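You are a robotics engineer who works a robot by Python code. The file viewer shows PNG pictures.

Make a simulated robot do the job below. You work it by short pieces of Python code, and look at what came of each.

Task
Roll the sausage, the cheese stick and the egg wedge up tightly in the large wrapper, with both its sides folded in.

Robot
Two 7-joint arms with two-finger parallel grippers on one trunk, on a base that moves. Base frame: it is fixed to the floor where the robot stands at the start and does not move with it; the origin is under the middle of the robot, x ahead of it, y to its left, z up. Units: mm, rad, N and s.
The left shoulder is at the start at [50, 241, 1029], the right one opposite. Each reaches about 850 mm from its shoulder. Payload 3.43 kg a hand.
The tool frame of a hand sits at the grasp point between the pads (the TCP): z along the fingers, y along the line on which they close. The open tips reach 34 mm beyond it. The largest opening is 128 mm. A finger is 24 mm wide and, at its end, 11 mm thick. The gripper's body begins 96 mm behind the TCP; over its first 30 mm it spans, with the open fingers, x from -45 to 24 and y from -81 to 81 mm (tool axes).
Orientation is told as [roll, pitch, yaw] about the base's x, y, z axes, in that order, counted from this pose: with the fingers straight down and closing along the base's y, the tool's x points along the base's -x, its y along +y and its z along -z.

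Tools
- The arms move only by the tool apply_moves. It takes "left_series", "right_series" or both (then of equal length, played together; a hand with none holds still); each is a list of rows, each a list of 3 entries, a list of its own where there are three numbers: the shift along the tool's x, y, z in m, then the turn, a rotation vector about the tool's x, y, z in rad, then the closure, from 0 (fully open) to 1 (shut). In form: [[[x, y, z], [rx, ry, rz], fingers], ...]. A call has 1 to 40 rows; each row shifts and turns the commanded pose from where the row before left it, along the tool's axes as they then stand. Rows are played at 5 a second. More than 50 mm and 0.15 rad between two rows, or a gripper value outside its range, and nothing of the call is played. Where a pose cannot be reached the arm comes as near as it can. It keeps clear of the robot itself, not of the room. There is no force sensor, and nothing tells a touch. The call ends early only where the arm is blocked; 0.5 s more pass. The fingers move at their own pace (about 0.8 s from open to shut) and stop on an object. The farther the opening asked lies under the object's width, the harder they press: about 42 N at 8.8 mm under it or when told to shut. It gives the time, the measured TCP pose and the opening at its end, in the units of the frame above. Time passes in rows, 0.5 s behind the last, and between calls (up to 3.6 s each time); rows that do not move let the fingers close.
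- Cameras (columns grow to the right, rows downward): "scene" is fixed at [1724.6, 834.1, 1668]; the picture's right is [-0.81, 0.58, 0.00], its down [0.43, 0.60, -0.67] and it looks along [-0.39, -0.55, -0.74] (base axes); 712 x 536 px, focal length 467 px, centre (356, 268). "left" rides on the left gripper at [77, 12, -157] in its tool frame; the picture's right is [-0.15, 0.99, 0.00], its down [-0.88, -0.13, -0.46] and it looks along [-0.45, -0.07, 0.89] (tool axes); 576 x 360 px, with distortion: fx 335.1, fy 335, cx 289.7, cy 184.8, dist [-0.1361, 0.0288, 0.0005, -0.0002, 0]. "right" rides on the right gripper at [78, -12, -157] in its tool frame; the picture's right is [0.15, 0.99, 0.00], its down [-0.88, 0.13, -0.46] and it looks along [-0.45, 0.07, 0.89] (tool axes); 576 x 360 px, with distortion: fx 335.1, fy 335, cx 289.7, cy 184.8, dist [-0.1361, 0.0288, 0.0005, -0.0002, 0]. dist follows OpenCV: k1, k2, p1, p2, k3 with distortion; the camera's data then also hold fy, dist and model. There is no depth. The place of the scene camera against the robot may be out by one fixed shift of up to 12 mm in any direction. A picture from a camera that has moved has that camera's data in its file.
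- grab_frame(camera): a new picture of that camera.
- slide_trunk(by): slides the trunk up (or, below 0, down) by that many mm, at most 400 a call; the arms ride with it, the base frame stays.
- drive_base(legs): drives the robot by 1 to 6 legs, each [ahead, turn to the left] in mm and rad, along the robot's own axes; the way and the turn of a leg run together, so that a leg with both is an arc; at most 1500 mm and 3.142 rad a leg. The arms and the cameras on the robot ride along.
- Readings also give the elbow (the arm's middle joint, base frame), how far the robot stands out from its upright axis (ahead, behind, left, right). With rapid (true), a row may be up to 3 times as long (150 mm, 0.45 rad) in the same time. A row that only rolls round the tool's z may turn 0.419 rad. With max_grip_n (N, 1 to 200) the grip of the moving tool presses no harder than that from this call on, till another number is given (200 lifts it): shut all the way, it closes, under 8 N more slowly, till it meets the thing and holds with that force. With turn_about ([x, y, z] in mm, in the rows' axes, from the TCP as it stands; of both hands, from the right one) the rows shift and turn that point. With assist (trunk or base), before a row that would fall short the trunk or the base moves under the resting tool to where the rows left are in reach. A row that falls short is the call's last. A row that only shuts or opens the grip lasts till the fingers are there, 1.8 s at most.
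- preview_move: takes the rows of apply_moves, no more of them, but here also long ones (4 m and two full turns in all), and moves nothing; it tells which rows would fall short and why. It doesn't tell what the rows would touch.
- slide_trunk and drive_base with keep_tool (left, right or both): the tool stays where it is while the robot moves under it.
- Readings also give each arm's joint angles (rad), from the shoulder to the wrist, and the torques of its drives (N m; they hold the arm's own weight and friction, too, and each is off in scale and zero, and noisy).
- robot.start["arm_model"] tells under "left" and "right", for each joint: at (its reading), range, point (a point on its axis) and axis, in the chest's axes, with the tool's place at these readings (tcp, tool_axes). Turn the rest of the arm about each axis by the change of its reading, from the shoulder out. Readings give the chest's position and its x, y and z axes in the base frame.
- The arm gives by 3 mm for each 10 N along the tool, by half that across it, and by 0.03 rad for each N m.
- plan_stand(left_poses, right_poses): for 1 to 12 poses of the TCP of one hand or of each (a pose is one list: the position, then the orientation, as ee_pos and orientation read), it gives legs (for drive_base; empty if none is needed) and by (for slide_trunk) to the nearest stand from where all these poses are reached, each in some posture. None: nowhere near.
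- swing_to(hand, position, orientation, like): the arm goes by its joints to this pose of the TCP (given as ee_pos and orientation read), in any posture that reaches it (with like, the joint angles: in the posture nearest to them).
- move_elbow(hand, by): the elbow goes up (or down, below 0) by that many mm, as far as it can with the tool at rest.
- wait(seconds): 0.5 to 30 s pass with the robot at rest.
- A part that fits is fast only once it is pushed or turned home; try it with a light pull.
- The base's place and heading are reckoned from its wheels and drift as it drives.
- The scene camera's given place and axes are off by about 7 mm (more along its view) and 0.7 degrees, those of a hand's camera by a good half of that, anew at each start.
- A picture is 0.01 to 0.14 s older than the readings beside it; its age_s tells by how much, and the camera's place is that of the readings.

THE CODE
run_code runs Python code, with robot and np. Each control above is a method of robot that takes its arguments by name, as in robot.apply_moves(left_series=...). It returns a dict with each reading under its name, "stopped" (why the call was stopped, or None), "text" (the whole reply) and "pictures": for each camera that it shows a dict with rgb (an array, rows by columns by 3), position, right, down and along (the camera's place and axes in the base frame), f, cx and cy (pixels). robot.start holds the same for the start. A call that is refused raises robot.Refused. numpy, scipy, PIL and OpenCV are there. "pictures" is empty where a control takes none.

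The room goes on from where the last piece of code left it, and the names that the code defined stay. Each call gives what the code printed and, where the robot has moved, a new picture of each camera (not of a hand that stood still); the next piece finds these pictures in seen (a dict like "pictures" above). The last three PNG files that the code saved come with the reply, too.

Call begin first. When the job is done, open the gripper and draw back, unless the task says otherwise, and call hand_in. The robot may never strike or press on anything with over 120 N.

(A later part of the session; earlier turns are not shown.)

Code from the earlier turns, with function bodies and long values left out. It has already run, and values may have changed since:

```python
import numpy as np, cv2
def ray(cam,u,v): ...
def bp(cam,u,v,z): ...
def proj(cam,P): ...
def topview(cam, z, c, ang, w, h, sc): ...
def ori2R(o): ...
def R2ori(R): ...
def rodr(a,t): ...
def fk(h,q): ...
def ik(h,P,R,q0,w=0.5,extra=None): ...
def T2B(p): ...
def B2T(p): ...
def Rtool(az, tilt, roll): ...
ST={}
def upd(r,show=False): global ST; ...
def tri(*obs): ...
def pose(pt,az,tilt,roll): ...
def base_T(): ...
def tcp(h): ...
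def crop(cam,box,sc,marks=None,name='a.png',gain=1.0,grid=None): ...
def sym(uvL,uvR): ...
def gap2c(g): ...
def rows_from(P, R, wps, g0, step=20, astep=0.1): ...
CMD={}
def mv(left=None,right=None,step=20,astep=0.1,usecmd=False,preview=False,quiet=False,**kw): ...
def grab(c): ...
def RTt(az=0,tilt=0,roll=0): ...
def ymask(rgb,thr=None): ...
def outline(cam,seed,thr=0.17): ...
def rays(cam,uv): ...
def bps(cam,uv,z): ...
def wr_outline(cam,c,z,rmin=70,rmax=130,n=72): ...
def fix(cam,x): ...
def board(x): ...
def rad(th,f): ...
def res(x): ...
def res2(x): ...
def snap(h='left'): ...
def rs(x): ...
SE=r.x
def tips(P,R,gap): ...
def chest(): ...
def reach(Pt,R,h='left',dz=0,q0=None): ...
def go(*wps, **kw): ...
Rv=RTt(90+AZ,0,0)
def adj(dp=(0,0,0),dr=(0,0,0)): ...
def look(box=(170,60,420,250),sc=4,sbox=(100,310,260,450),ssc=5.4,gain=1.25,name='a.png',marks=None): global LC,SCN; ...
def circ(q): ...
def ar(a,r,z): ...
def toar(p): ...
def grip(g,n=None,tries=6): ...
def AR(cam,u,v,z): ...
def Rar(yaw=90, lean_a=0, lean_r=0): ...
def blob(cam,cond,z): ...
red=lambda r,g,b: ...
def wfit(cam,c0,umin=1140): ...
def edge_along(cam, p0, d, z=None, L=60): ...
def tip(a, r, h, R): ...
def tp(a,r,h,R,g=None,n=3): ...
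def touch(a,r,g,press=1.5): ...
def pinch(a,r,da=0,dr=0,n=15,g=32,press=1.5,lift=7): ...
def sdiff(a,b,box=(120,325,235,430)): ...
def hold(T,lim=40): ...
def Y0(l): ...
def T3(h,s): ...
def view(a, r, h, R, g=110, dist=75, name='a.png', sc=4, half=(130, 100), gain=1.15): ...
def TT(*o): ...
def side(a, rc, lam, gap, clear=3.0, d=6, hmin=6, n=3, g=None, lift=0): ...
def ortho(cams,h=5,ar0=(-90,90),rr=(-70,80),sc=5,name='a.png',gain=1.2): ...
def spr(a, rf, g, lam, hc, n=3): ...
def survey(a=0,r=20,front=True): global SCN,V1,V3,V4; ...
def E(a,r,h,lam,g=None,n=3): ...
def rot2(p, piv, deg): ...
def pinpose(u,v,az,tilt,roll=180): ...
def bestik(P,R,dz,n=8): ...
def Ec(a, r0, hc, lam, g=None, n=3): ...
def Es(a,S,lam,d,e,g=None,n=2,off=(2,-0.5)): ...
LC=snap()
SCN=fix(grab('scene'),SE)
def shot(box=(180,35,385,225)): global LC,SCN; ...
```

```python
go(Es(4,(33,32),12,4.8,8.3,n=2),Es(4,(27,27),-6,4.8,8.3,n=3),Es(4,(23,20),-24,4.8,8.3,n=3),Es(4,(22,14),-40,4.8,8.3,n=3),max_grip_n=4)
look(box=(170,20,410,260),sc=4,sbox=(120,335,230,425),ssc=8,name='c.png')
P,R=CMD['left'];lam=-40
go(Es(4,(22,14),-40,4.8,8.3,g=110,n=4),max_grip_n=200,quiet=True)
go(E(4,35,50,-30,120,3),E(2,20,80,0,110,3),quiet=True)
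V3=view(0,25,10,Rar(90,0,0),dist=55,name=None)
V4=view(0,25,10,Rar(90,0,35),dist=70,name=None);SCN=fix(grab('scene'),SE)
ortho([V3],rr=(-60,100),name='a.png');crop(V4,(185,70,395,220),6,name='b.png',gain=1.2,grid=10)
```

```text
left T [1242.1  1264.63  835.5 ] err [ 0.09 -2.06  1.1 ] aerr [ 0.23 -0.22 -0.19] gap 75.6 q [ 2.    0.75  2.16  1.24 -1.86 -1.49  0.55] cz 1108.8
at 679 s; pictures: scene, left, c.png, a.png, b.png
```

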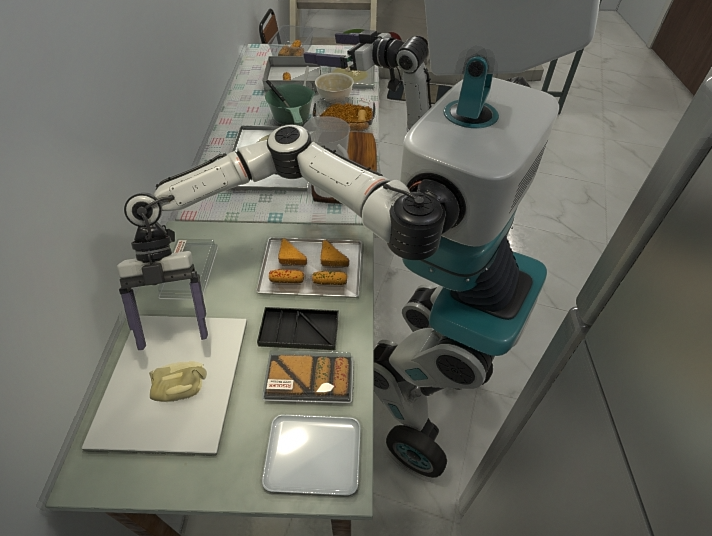

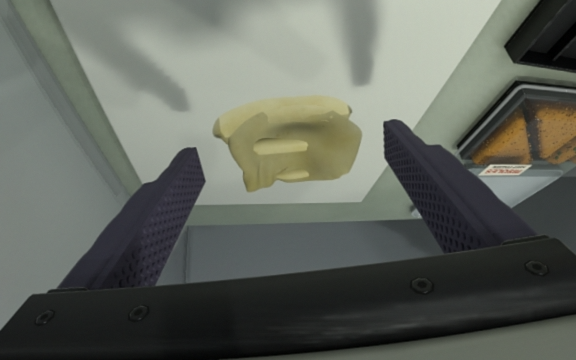

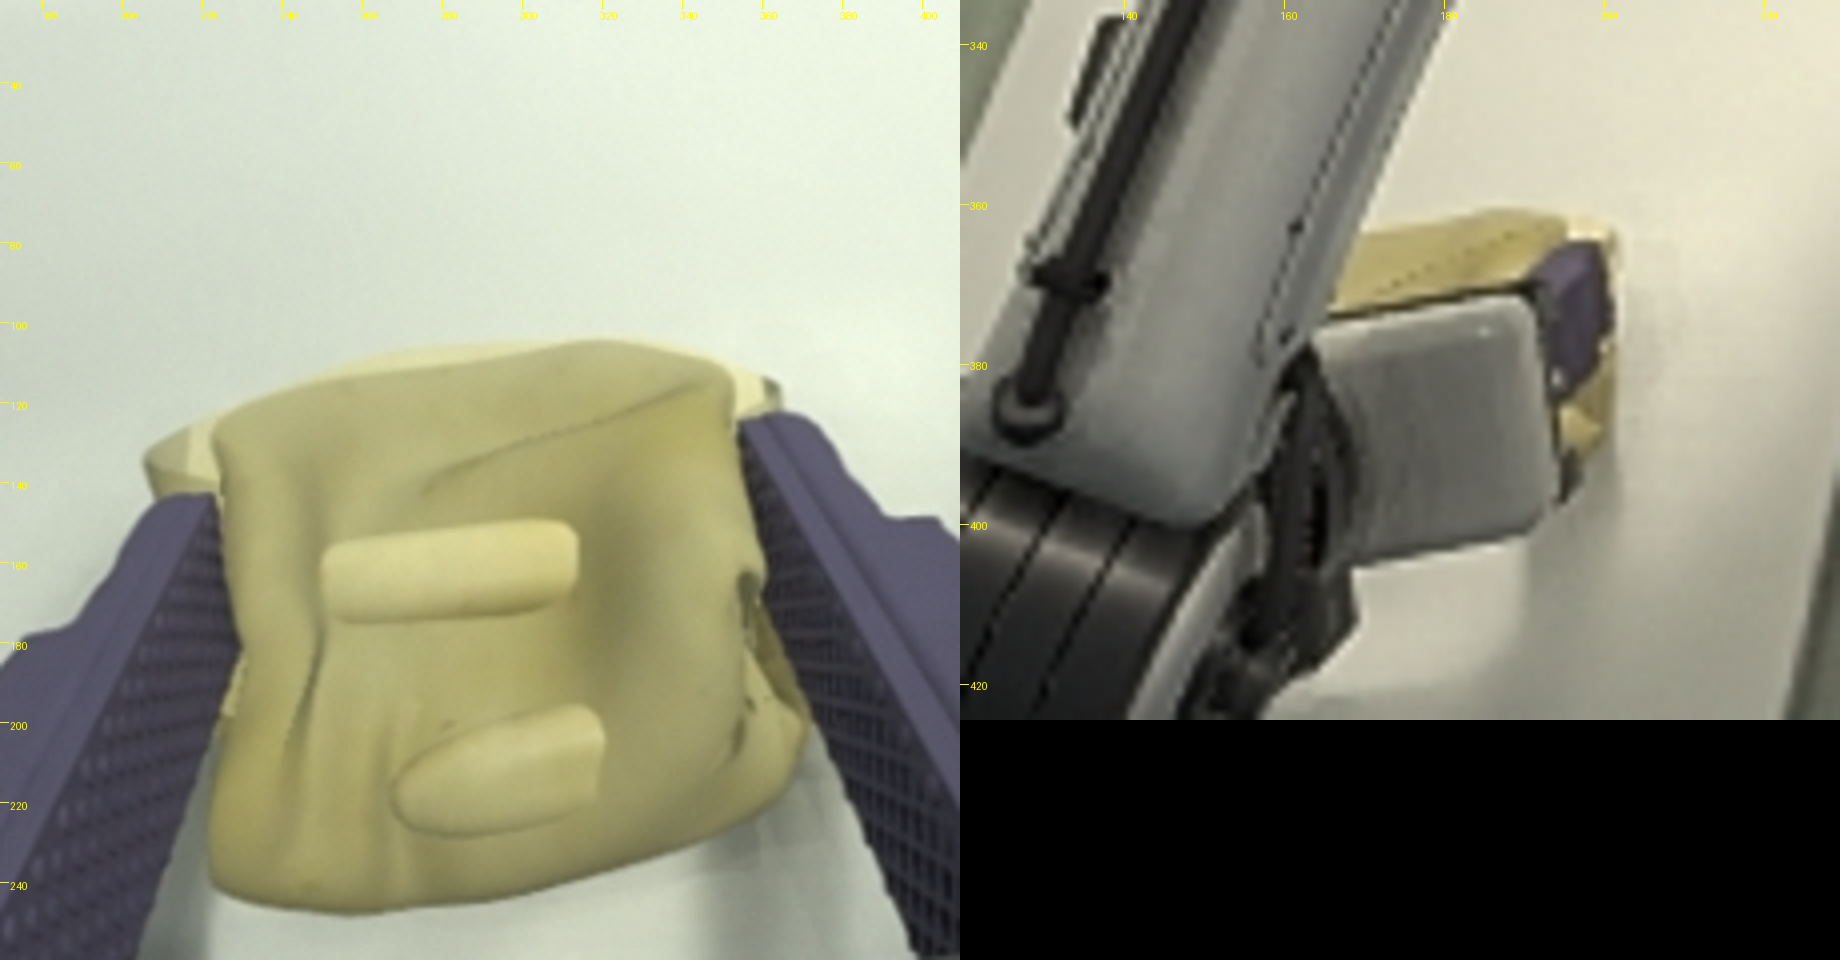

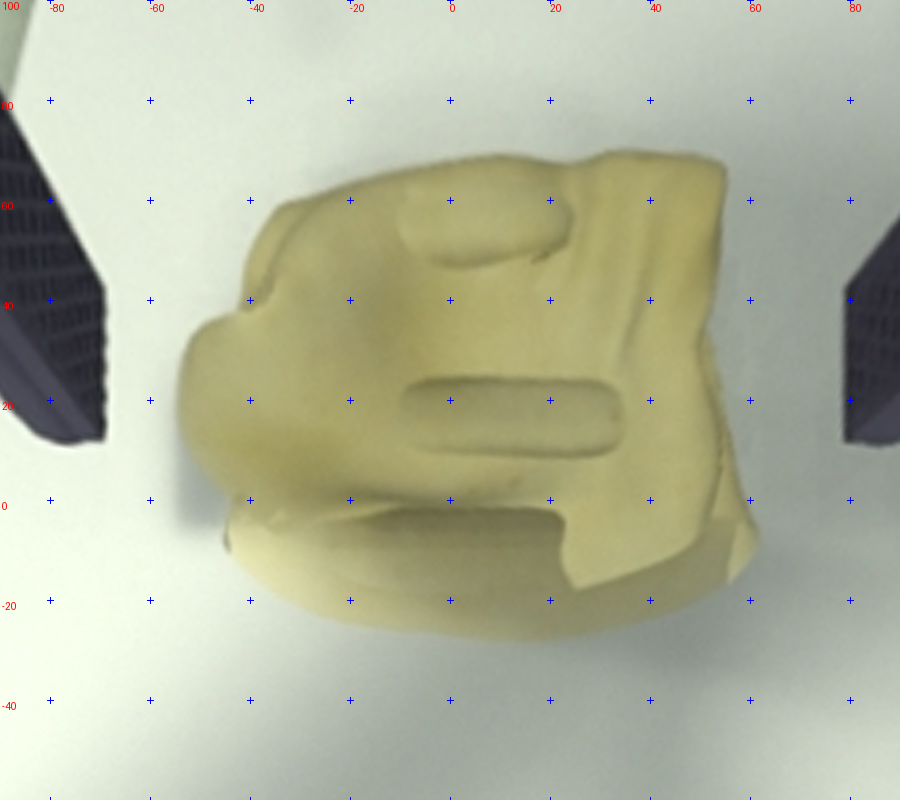

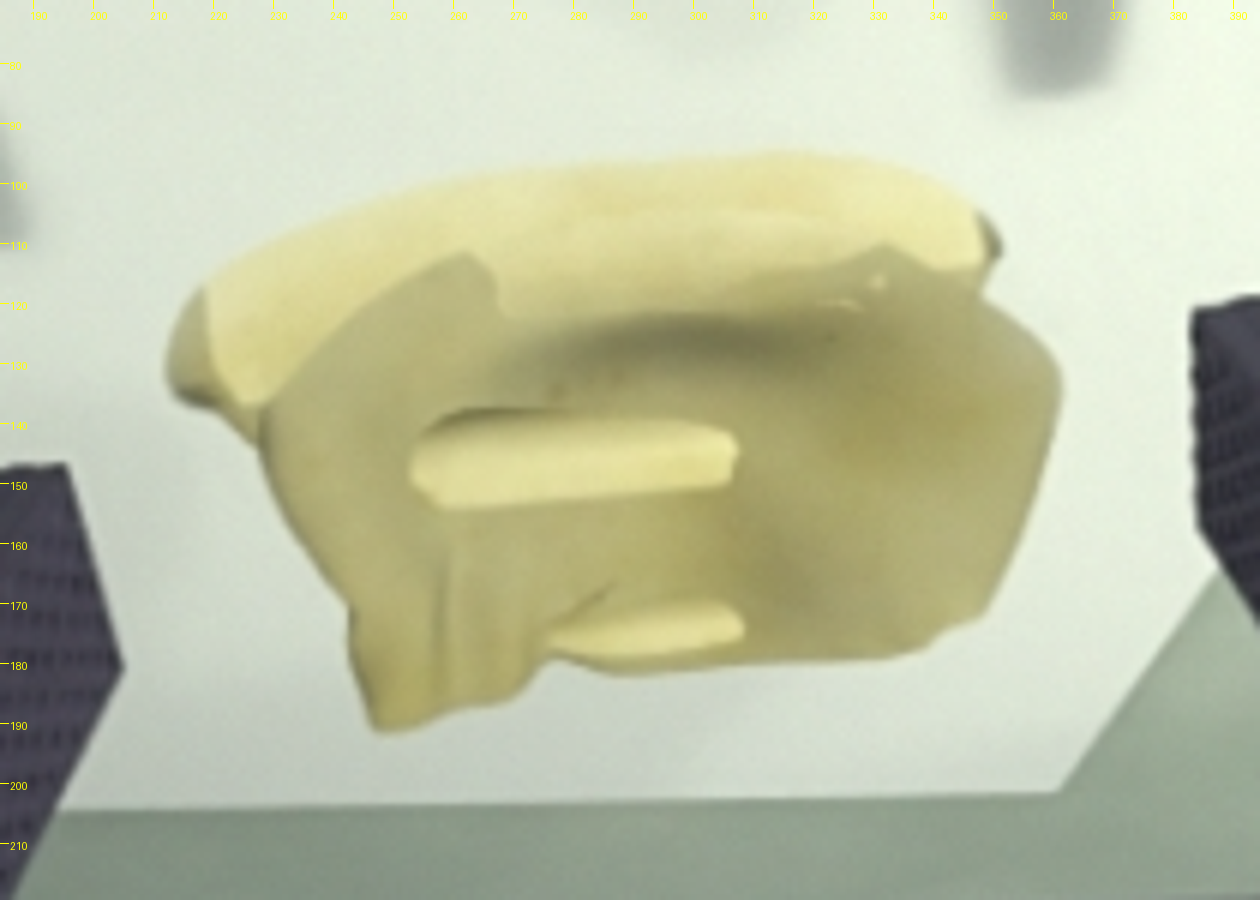

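```python
go(tp(0,0,90,Rv,4,3),quiet=True,max_grip_n=200)
go(spr(8,-18,3,8,45),quiet=True,astep=0.14)
go(spr(8,-18,3,8,12),spr(8,-18,3,8,5))
P,R=tcp('left');print(toar(B2T(P+34*R[:,2]-(ST['left_finger_gap']/2+11)*R[:,1]))-[0,0,793.2])
go(spr(8,-18,3,8,-1.6,4))
P,R=tcp('left');print(toar(B2T(P+34*R[:,2]-(ST['left_finger_gap']/2+11)*R[:,1]))-[0,0,793.2])
look(box=(200,20,460,240),sbox=(130,335,220,420),ssc=10)
```

```text
left T [1257.23 1213.09  834.2 ] err [ 0.45 -3.36  0.59] aerr [ 0.14  0.26 -0.14] gap 3.5 q [ 1.95  0.12  2.15  1.45 -2.24 -0.98 -0.46] cz 1108.0
[  7.58 -26.95   5.53]
left T [1255.66 1215.16  828.7 ] err [-1.12 -1.29  1.69] aerr [ 0.14  0.26 -0.14] gap 3.5 q [ 1.94  0.13  2.16  1.45 -2.23 -0.97 -0.46] cz 1108.0
[  6.47 -24.6    0.03]
at 685 s; pictures: scene, left, a.png
```

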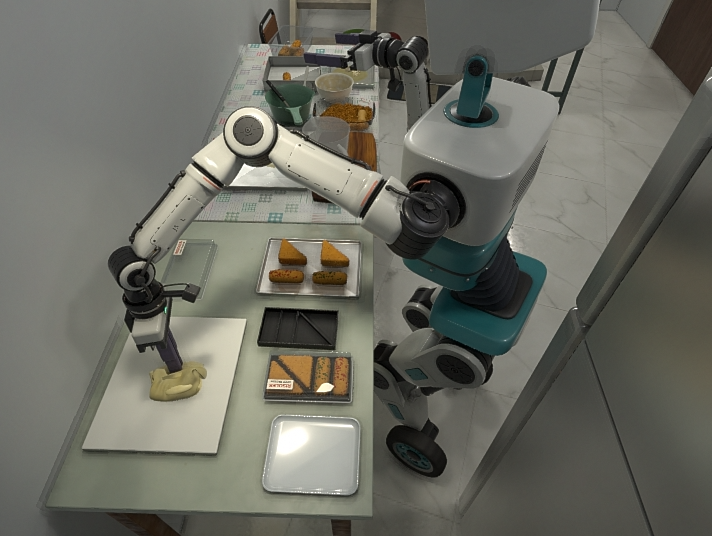

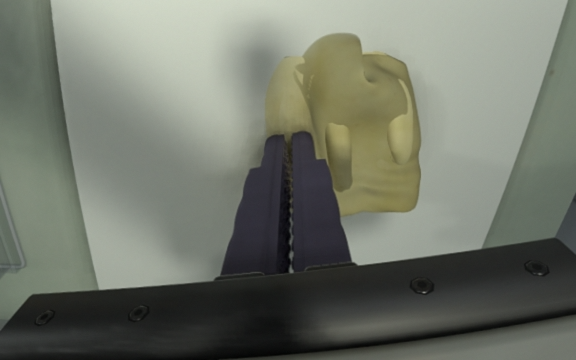

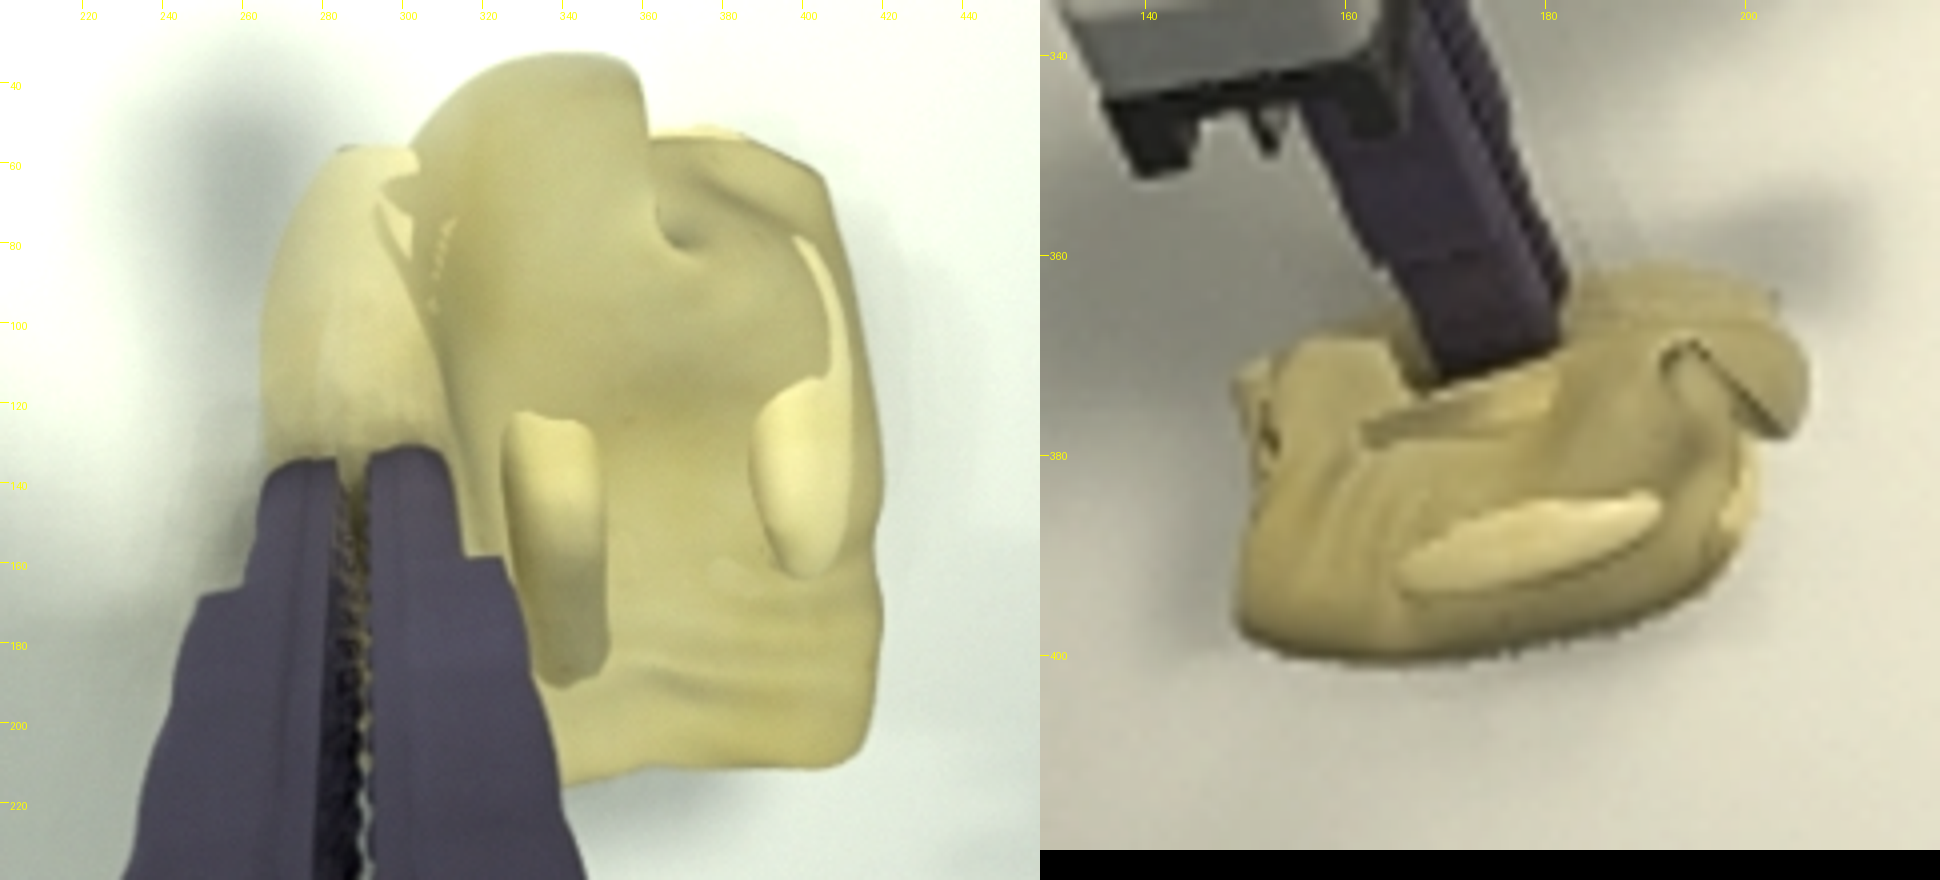

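```python
import inspect
look()
```

```text
at 685 s; pictures: a.png
```

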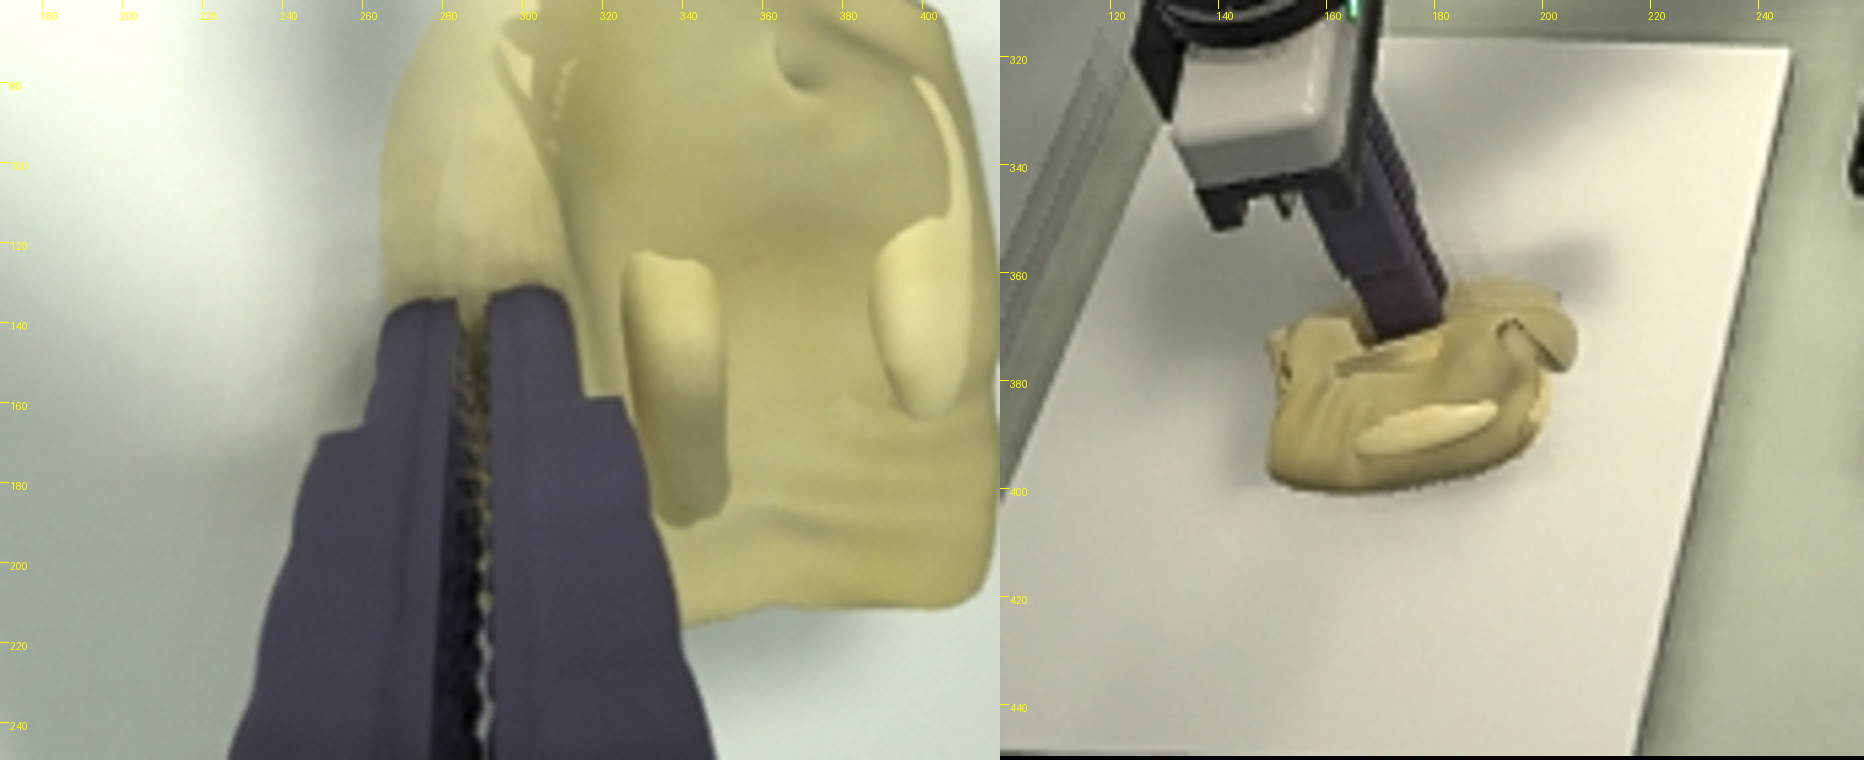

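```python
r=go(spr(8,-18,11,8,-1.6,2),spr(8,-18,19,8,-1.6,2),spr(8,-18,27,7.5,-1.6,2),max_grip_n=200)
look(box=(190,20,500,250),sc=3.3)
```

```text
left T [1254.23 1226.64  829.5 ] err [-0.01 -1.75  0.99] aerr [-0.26 -0.11 -0.14] gap 27.2 q [ 1.95  0.15  2.15  1.46 -2.22 -0.96 -0.51] cz 1108.0
at 687 s; pictures: scene, left, a.png
```

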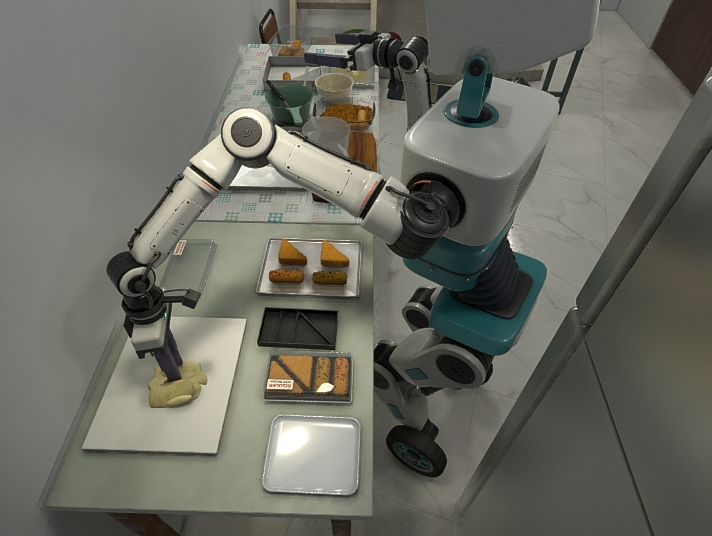

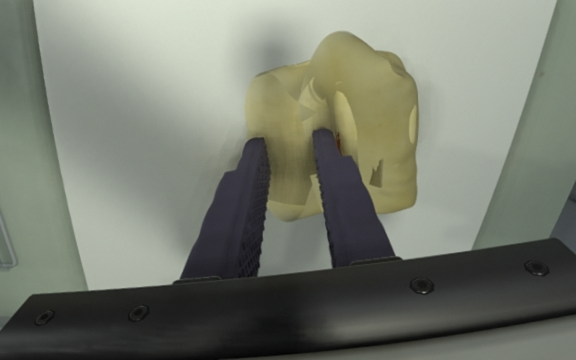

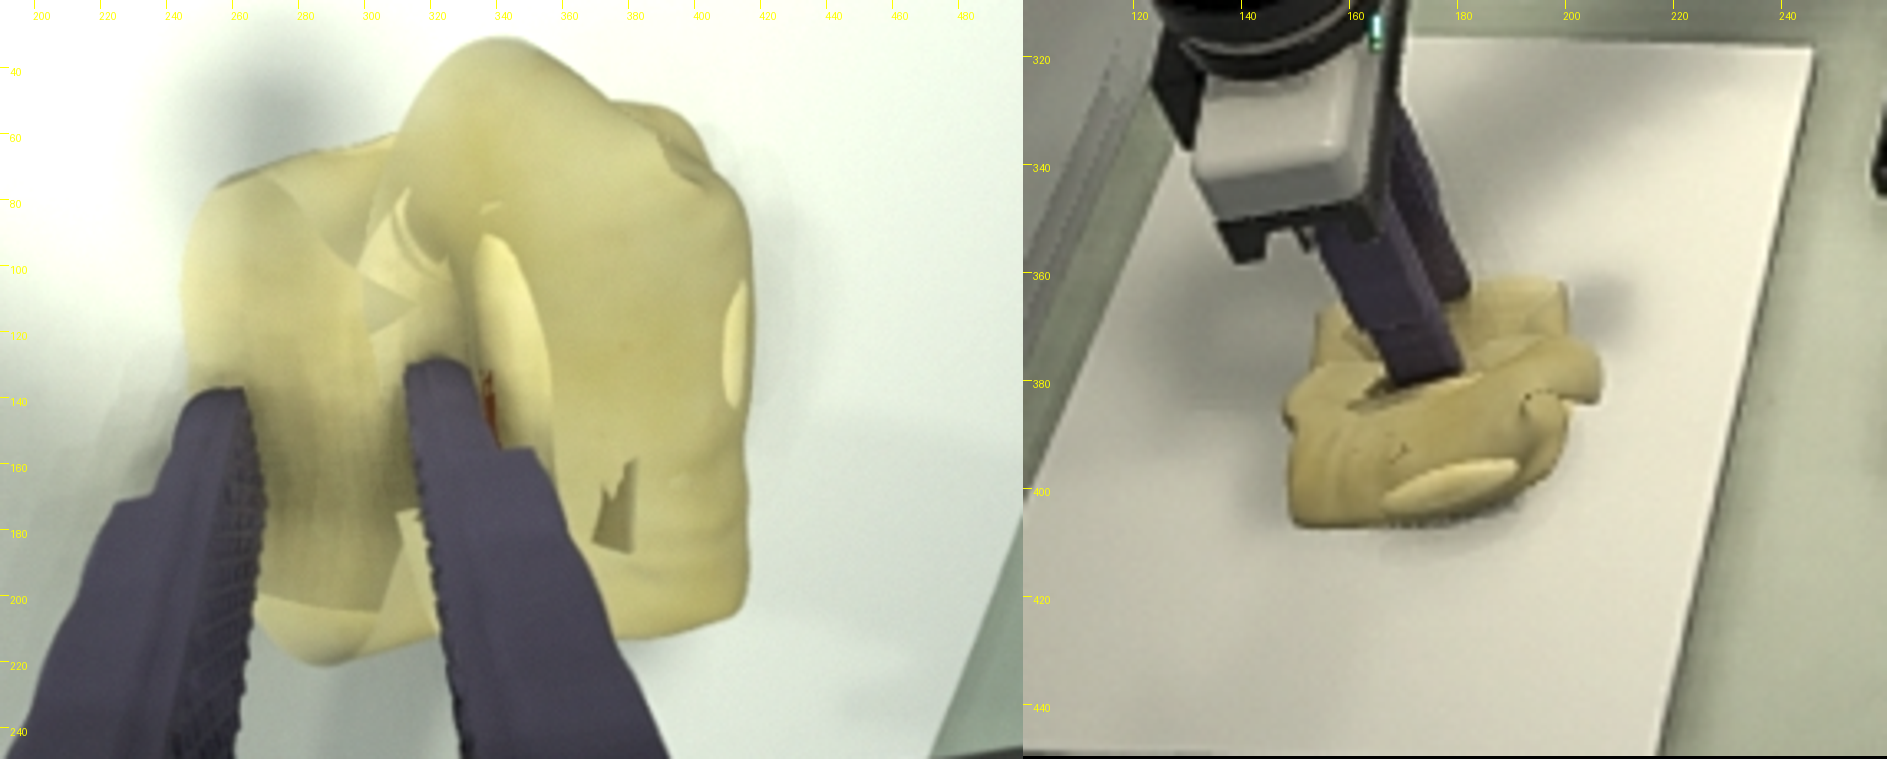

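```python
r=go(spr(8,-18,35,7,-1.6,2),spr(8,-18,43,6.5,-1.6,2),max_grip_n=200)
look(box=(190,20,500,250),sc=3.3)
```

```text
left T [1253.07 1233.79  831.  ] err [ 0.62 -2.99  1.94] aerr [-0.05  0.11 -0.2 ] gap 43.0 q [ 1.96  0.18  2.15  1.46 -2.21 -0.96 -0.53] cz 1108.0
at 688 s; pictures: scene, left, a.png
```

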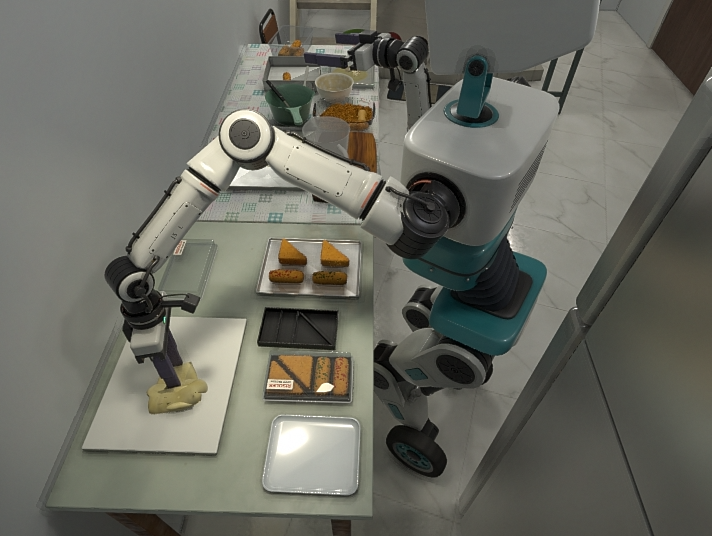

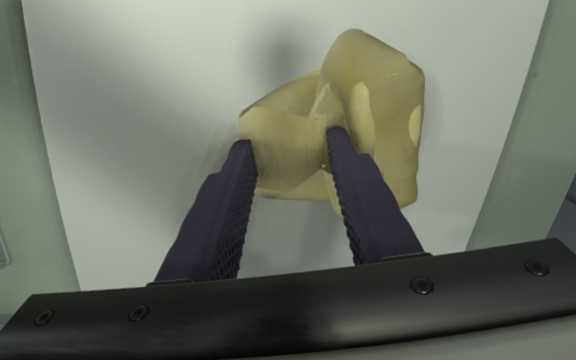

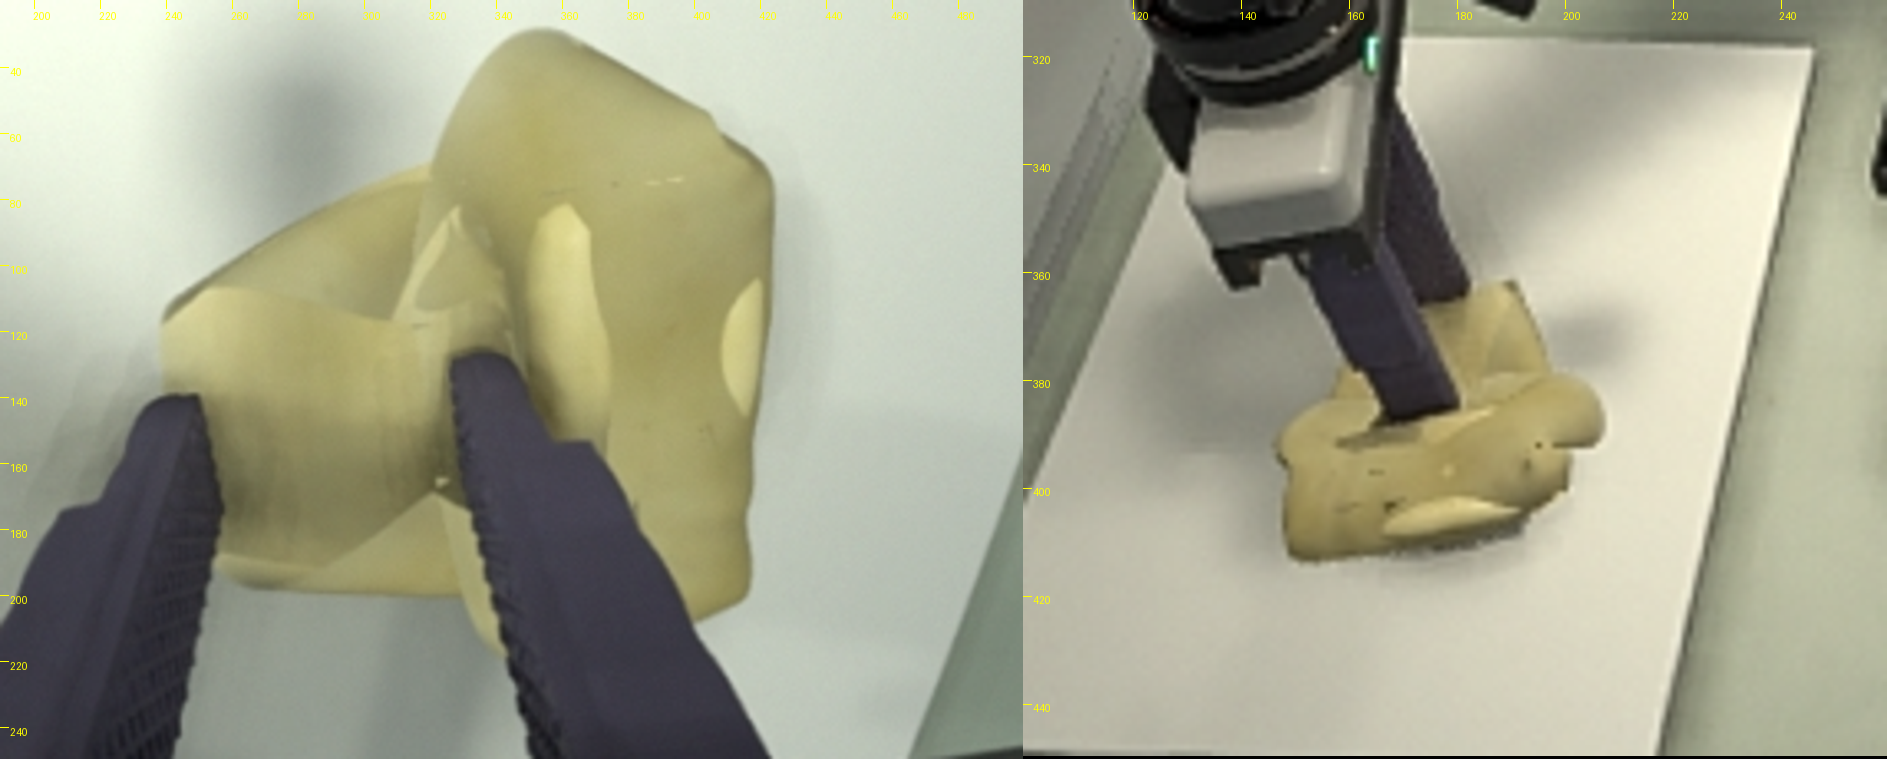

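```python
r=go(spr(8,-18,50,6,-1.6,2),spr(8,-18,56,5.7,-1.6,2),max_grip_n=200)
look(box=(190,20,500,250),sc=3.3)
```

```text
left T [1250.37 1241.65  830.6 ] err [-0.64 -1.95  1.29] aerr [-0.09  0.27 -0.14] gap 56.2 q [ 1.97  0.2   2.15  1.46 -2.21 -0.96 -0.56] cz 1108.0
at 690 s; pictures: scene, left, a.png
```

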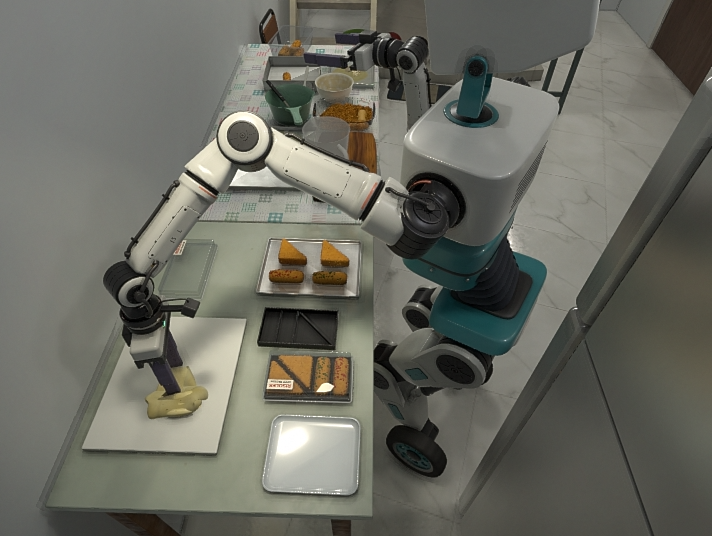

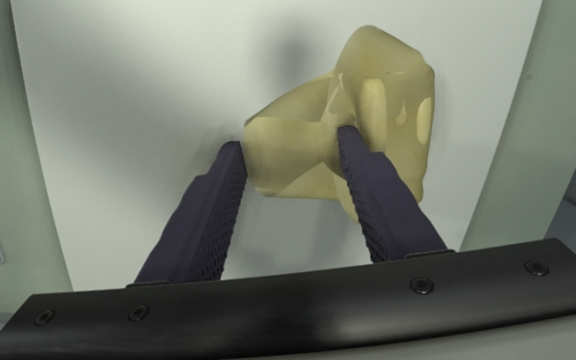

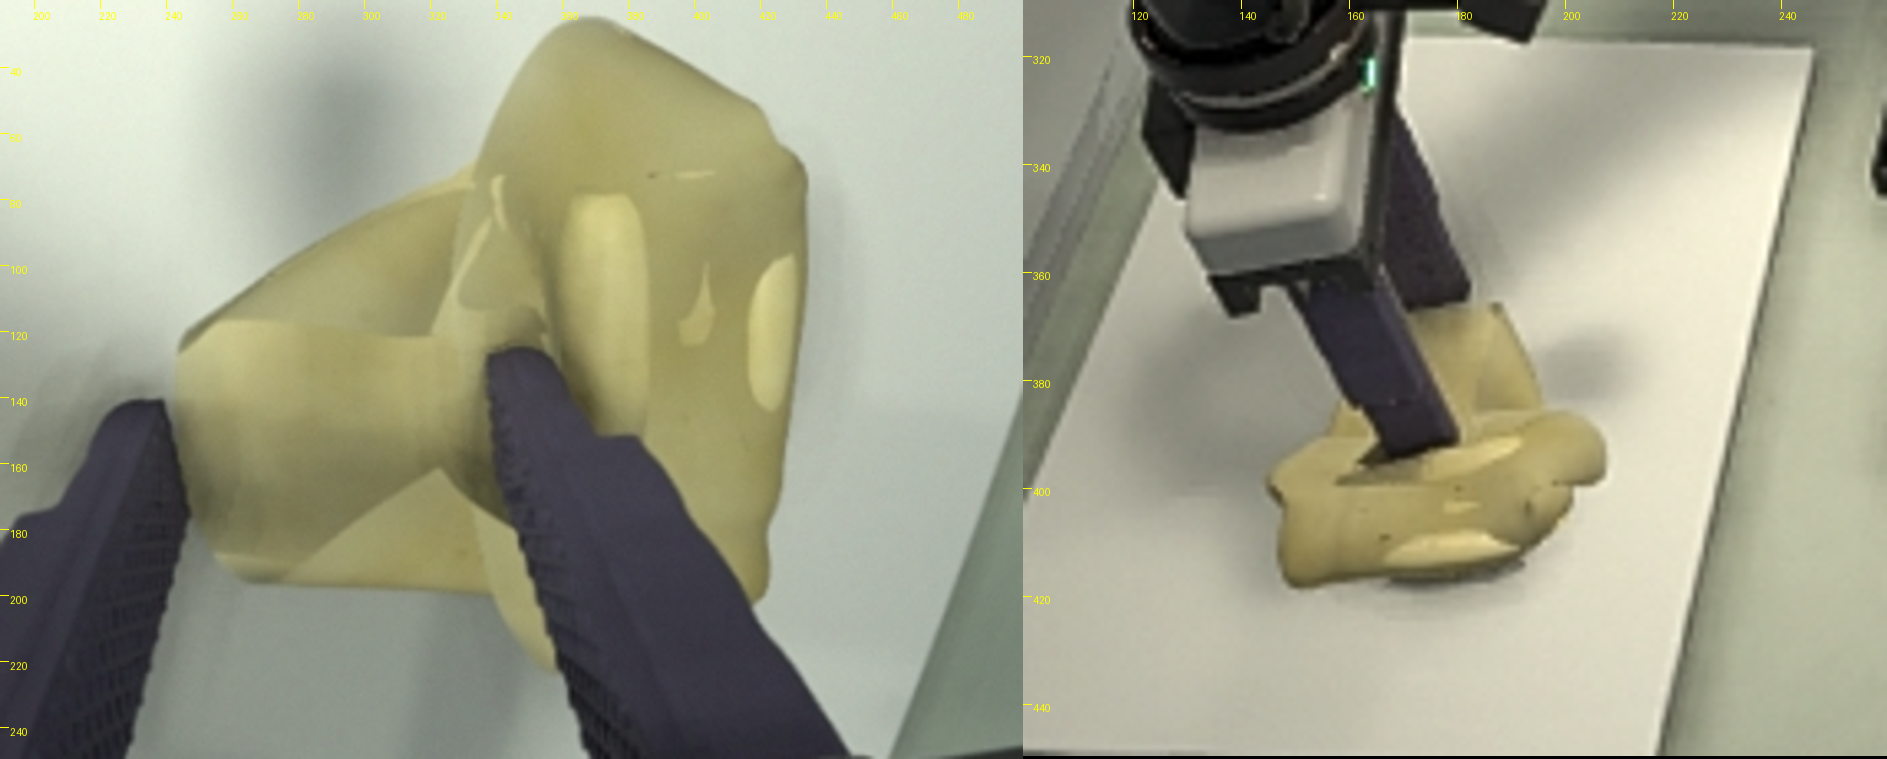

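```python
r=go(spr(8,-18,53,5.7,3,2),spr(8,-19,53,5.7,30,2),tp(8,20,90,Y0(0),90,3),quiet=True)
r=go(tp(8,25,90,Rar(90,0,0),110,3),astep=0.14,quiet=True)
V3=view(5,35,10,Rar(90,0,0),dist=55,name='b.png')
V4=view(5,45,10,Rar(90,0,35),dist=70,name='c.png')
ortho([V3],rr=(-40,110),h=8)
```

```text
at 697 s; pictures: scene, left, b.png, c.png, a.png
```

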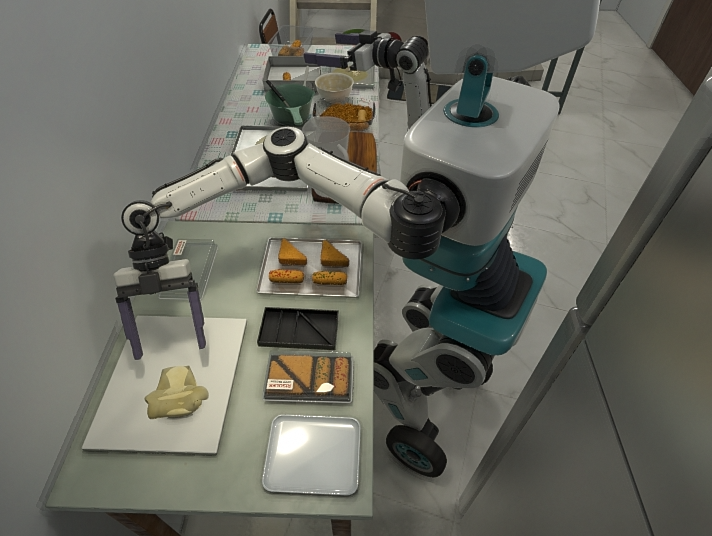

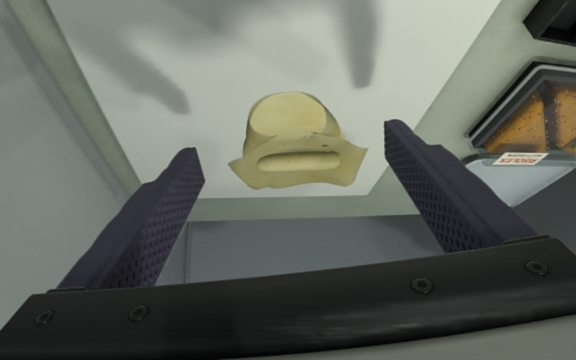

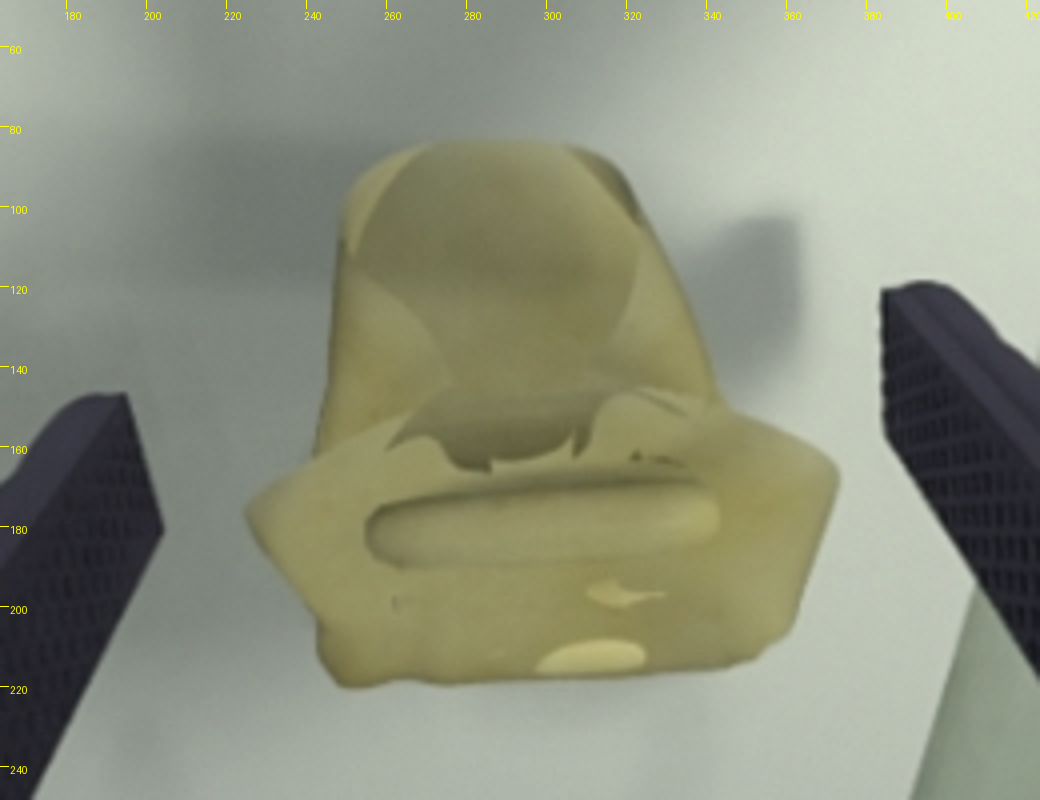

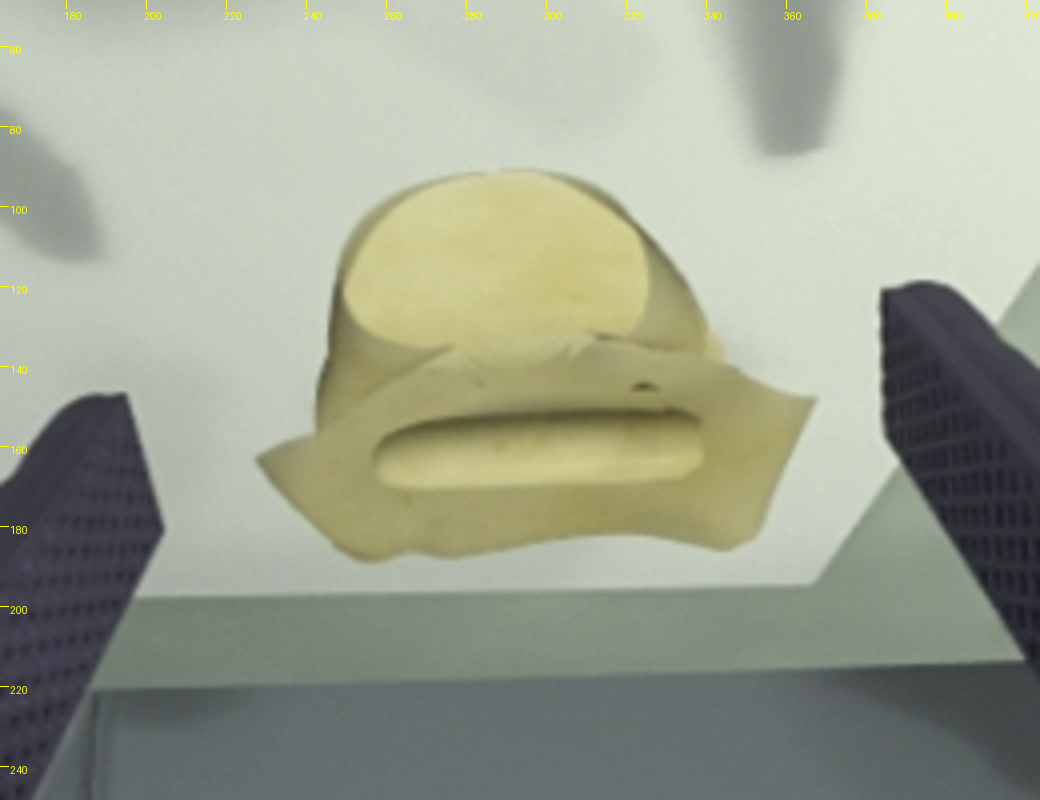

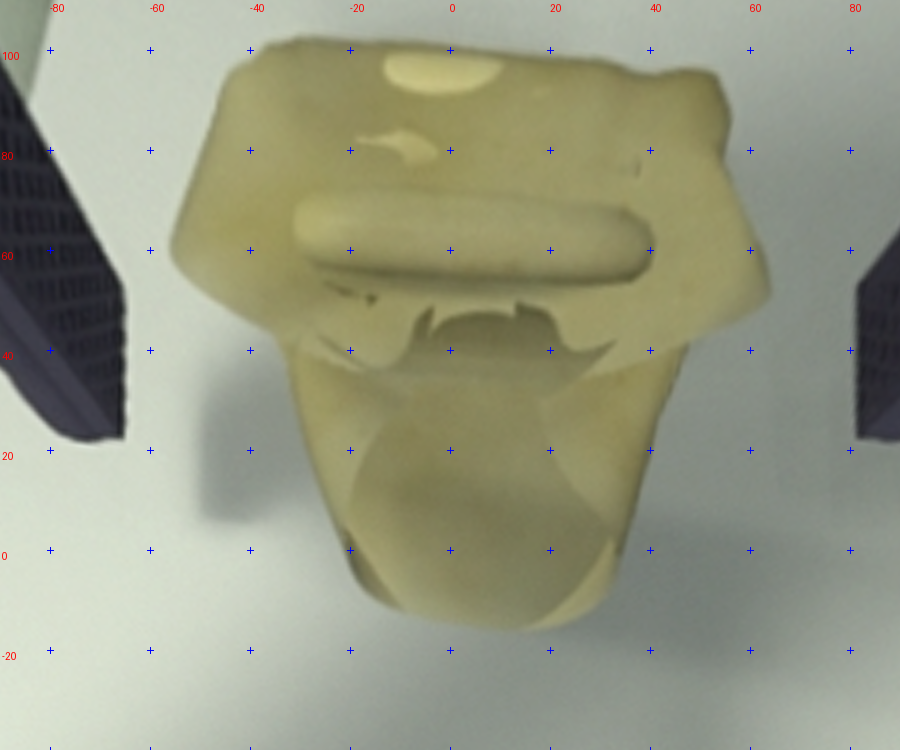

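```python
print('saus far',TT((V3,255,184),(V4,257,166)))
print('saus near',TT((V3,344,177),(V4,340,160)))
print('ear far',TT((V3,224.5,176),(V4,227.5,163)))
print('ear near',TT((V3,373,166),(V4,367.5,148)))
print('speck',TT((V3,323,162),(V4,325,145)))
print('lip',TT((V3,322,146),(V4,312,133)))
print('strip end',TT((V3,290,83.5),(V4,290,91)))
```

```text
saus far (array([39.8, 59.4, 11.8]), [0.2, 0.2])
saus near (array([-31.3,  61.6,  15.2]), [0.3, 0.3])
ear far (array([62.9, 49.1, 11.3]), [0.1, 0.1])
ear near (array([-55.9,  58.4,   8.7]), [0.3, 0.3])
speck (array([-18.4,  50.9,   5.2]), [2.0, 2.0])
lip (array([-14. ,  39.1,  -0. ]), [3.2, 3.2])
strip end (array([  1.2, -13.2,  -0.2]), [0.1, 0.1])
at 697 s; pictures: none, as the robot has not moved
```

```python
r=go(tp(5,20,90,Rar(90,0,0),30,3),quiet=True)
r=go(tp(5,22,90,Y0(0),30,3),astep=0.14,quiet=True)
r=go(spr(5,4,29,7.5,25,3),spr(5,4,29,7.5,5,3),spr(5,4,29,7.5,-1.8,3),max_grip_n=200)
look(box=(190,20,500,250),sc=3.3,name='b.png')
r=go(spr(5,4,35,7,-1.8,2),spr(5,4,41,6.5,-1.8,2),max_grip_n=200)
look(box=(190,20,500,250),sc=3.3)
```

```text
left T [1246.7  1247.15  830.  ] err [ 0.17 -3.1   1.56] aerr [ 0.06  0.31 -0.31] gap 29.4 q [ 1.96  0.19  2.14  1.48 -2.22 -0.95 -0.56] cz 1108.8
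left T [1245.89 1253.19  830.7 ] err [ 0.73 -3.51  1.95] aerr [-0.05  0.4  -0.43] gap 41.3 q [ 1.97  0.22  2.14  1.47 -2.22 -0.96 -0.58] cz 1108.7
at 704 s; pictures: scene, left, b.png, a.png
```

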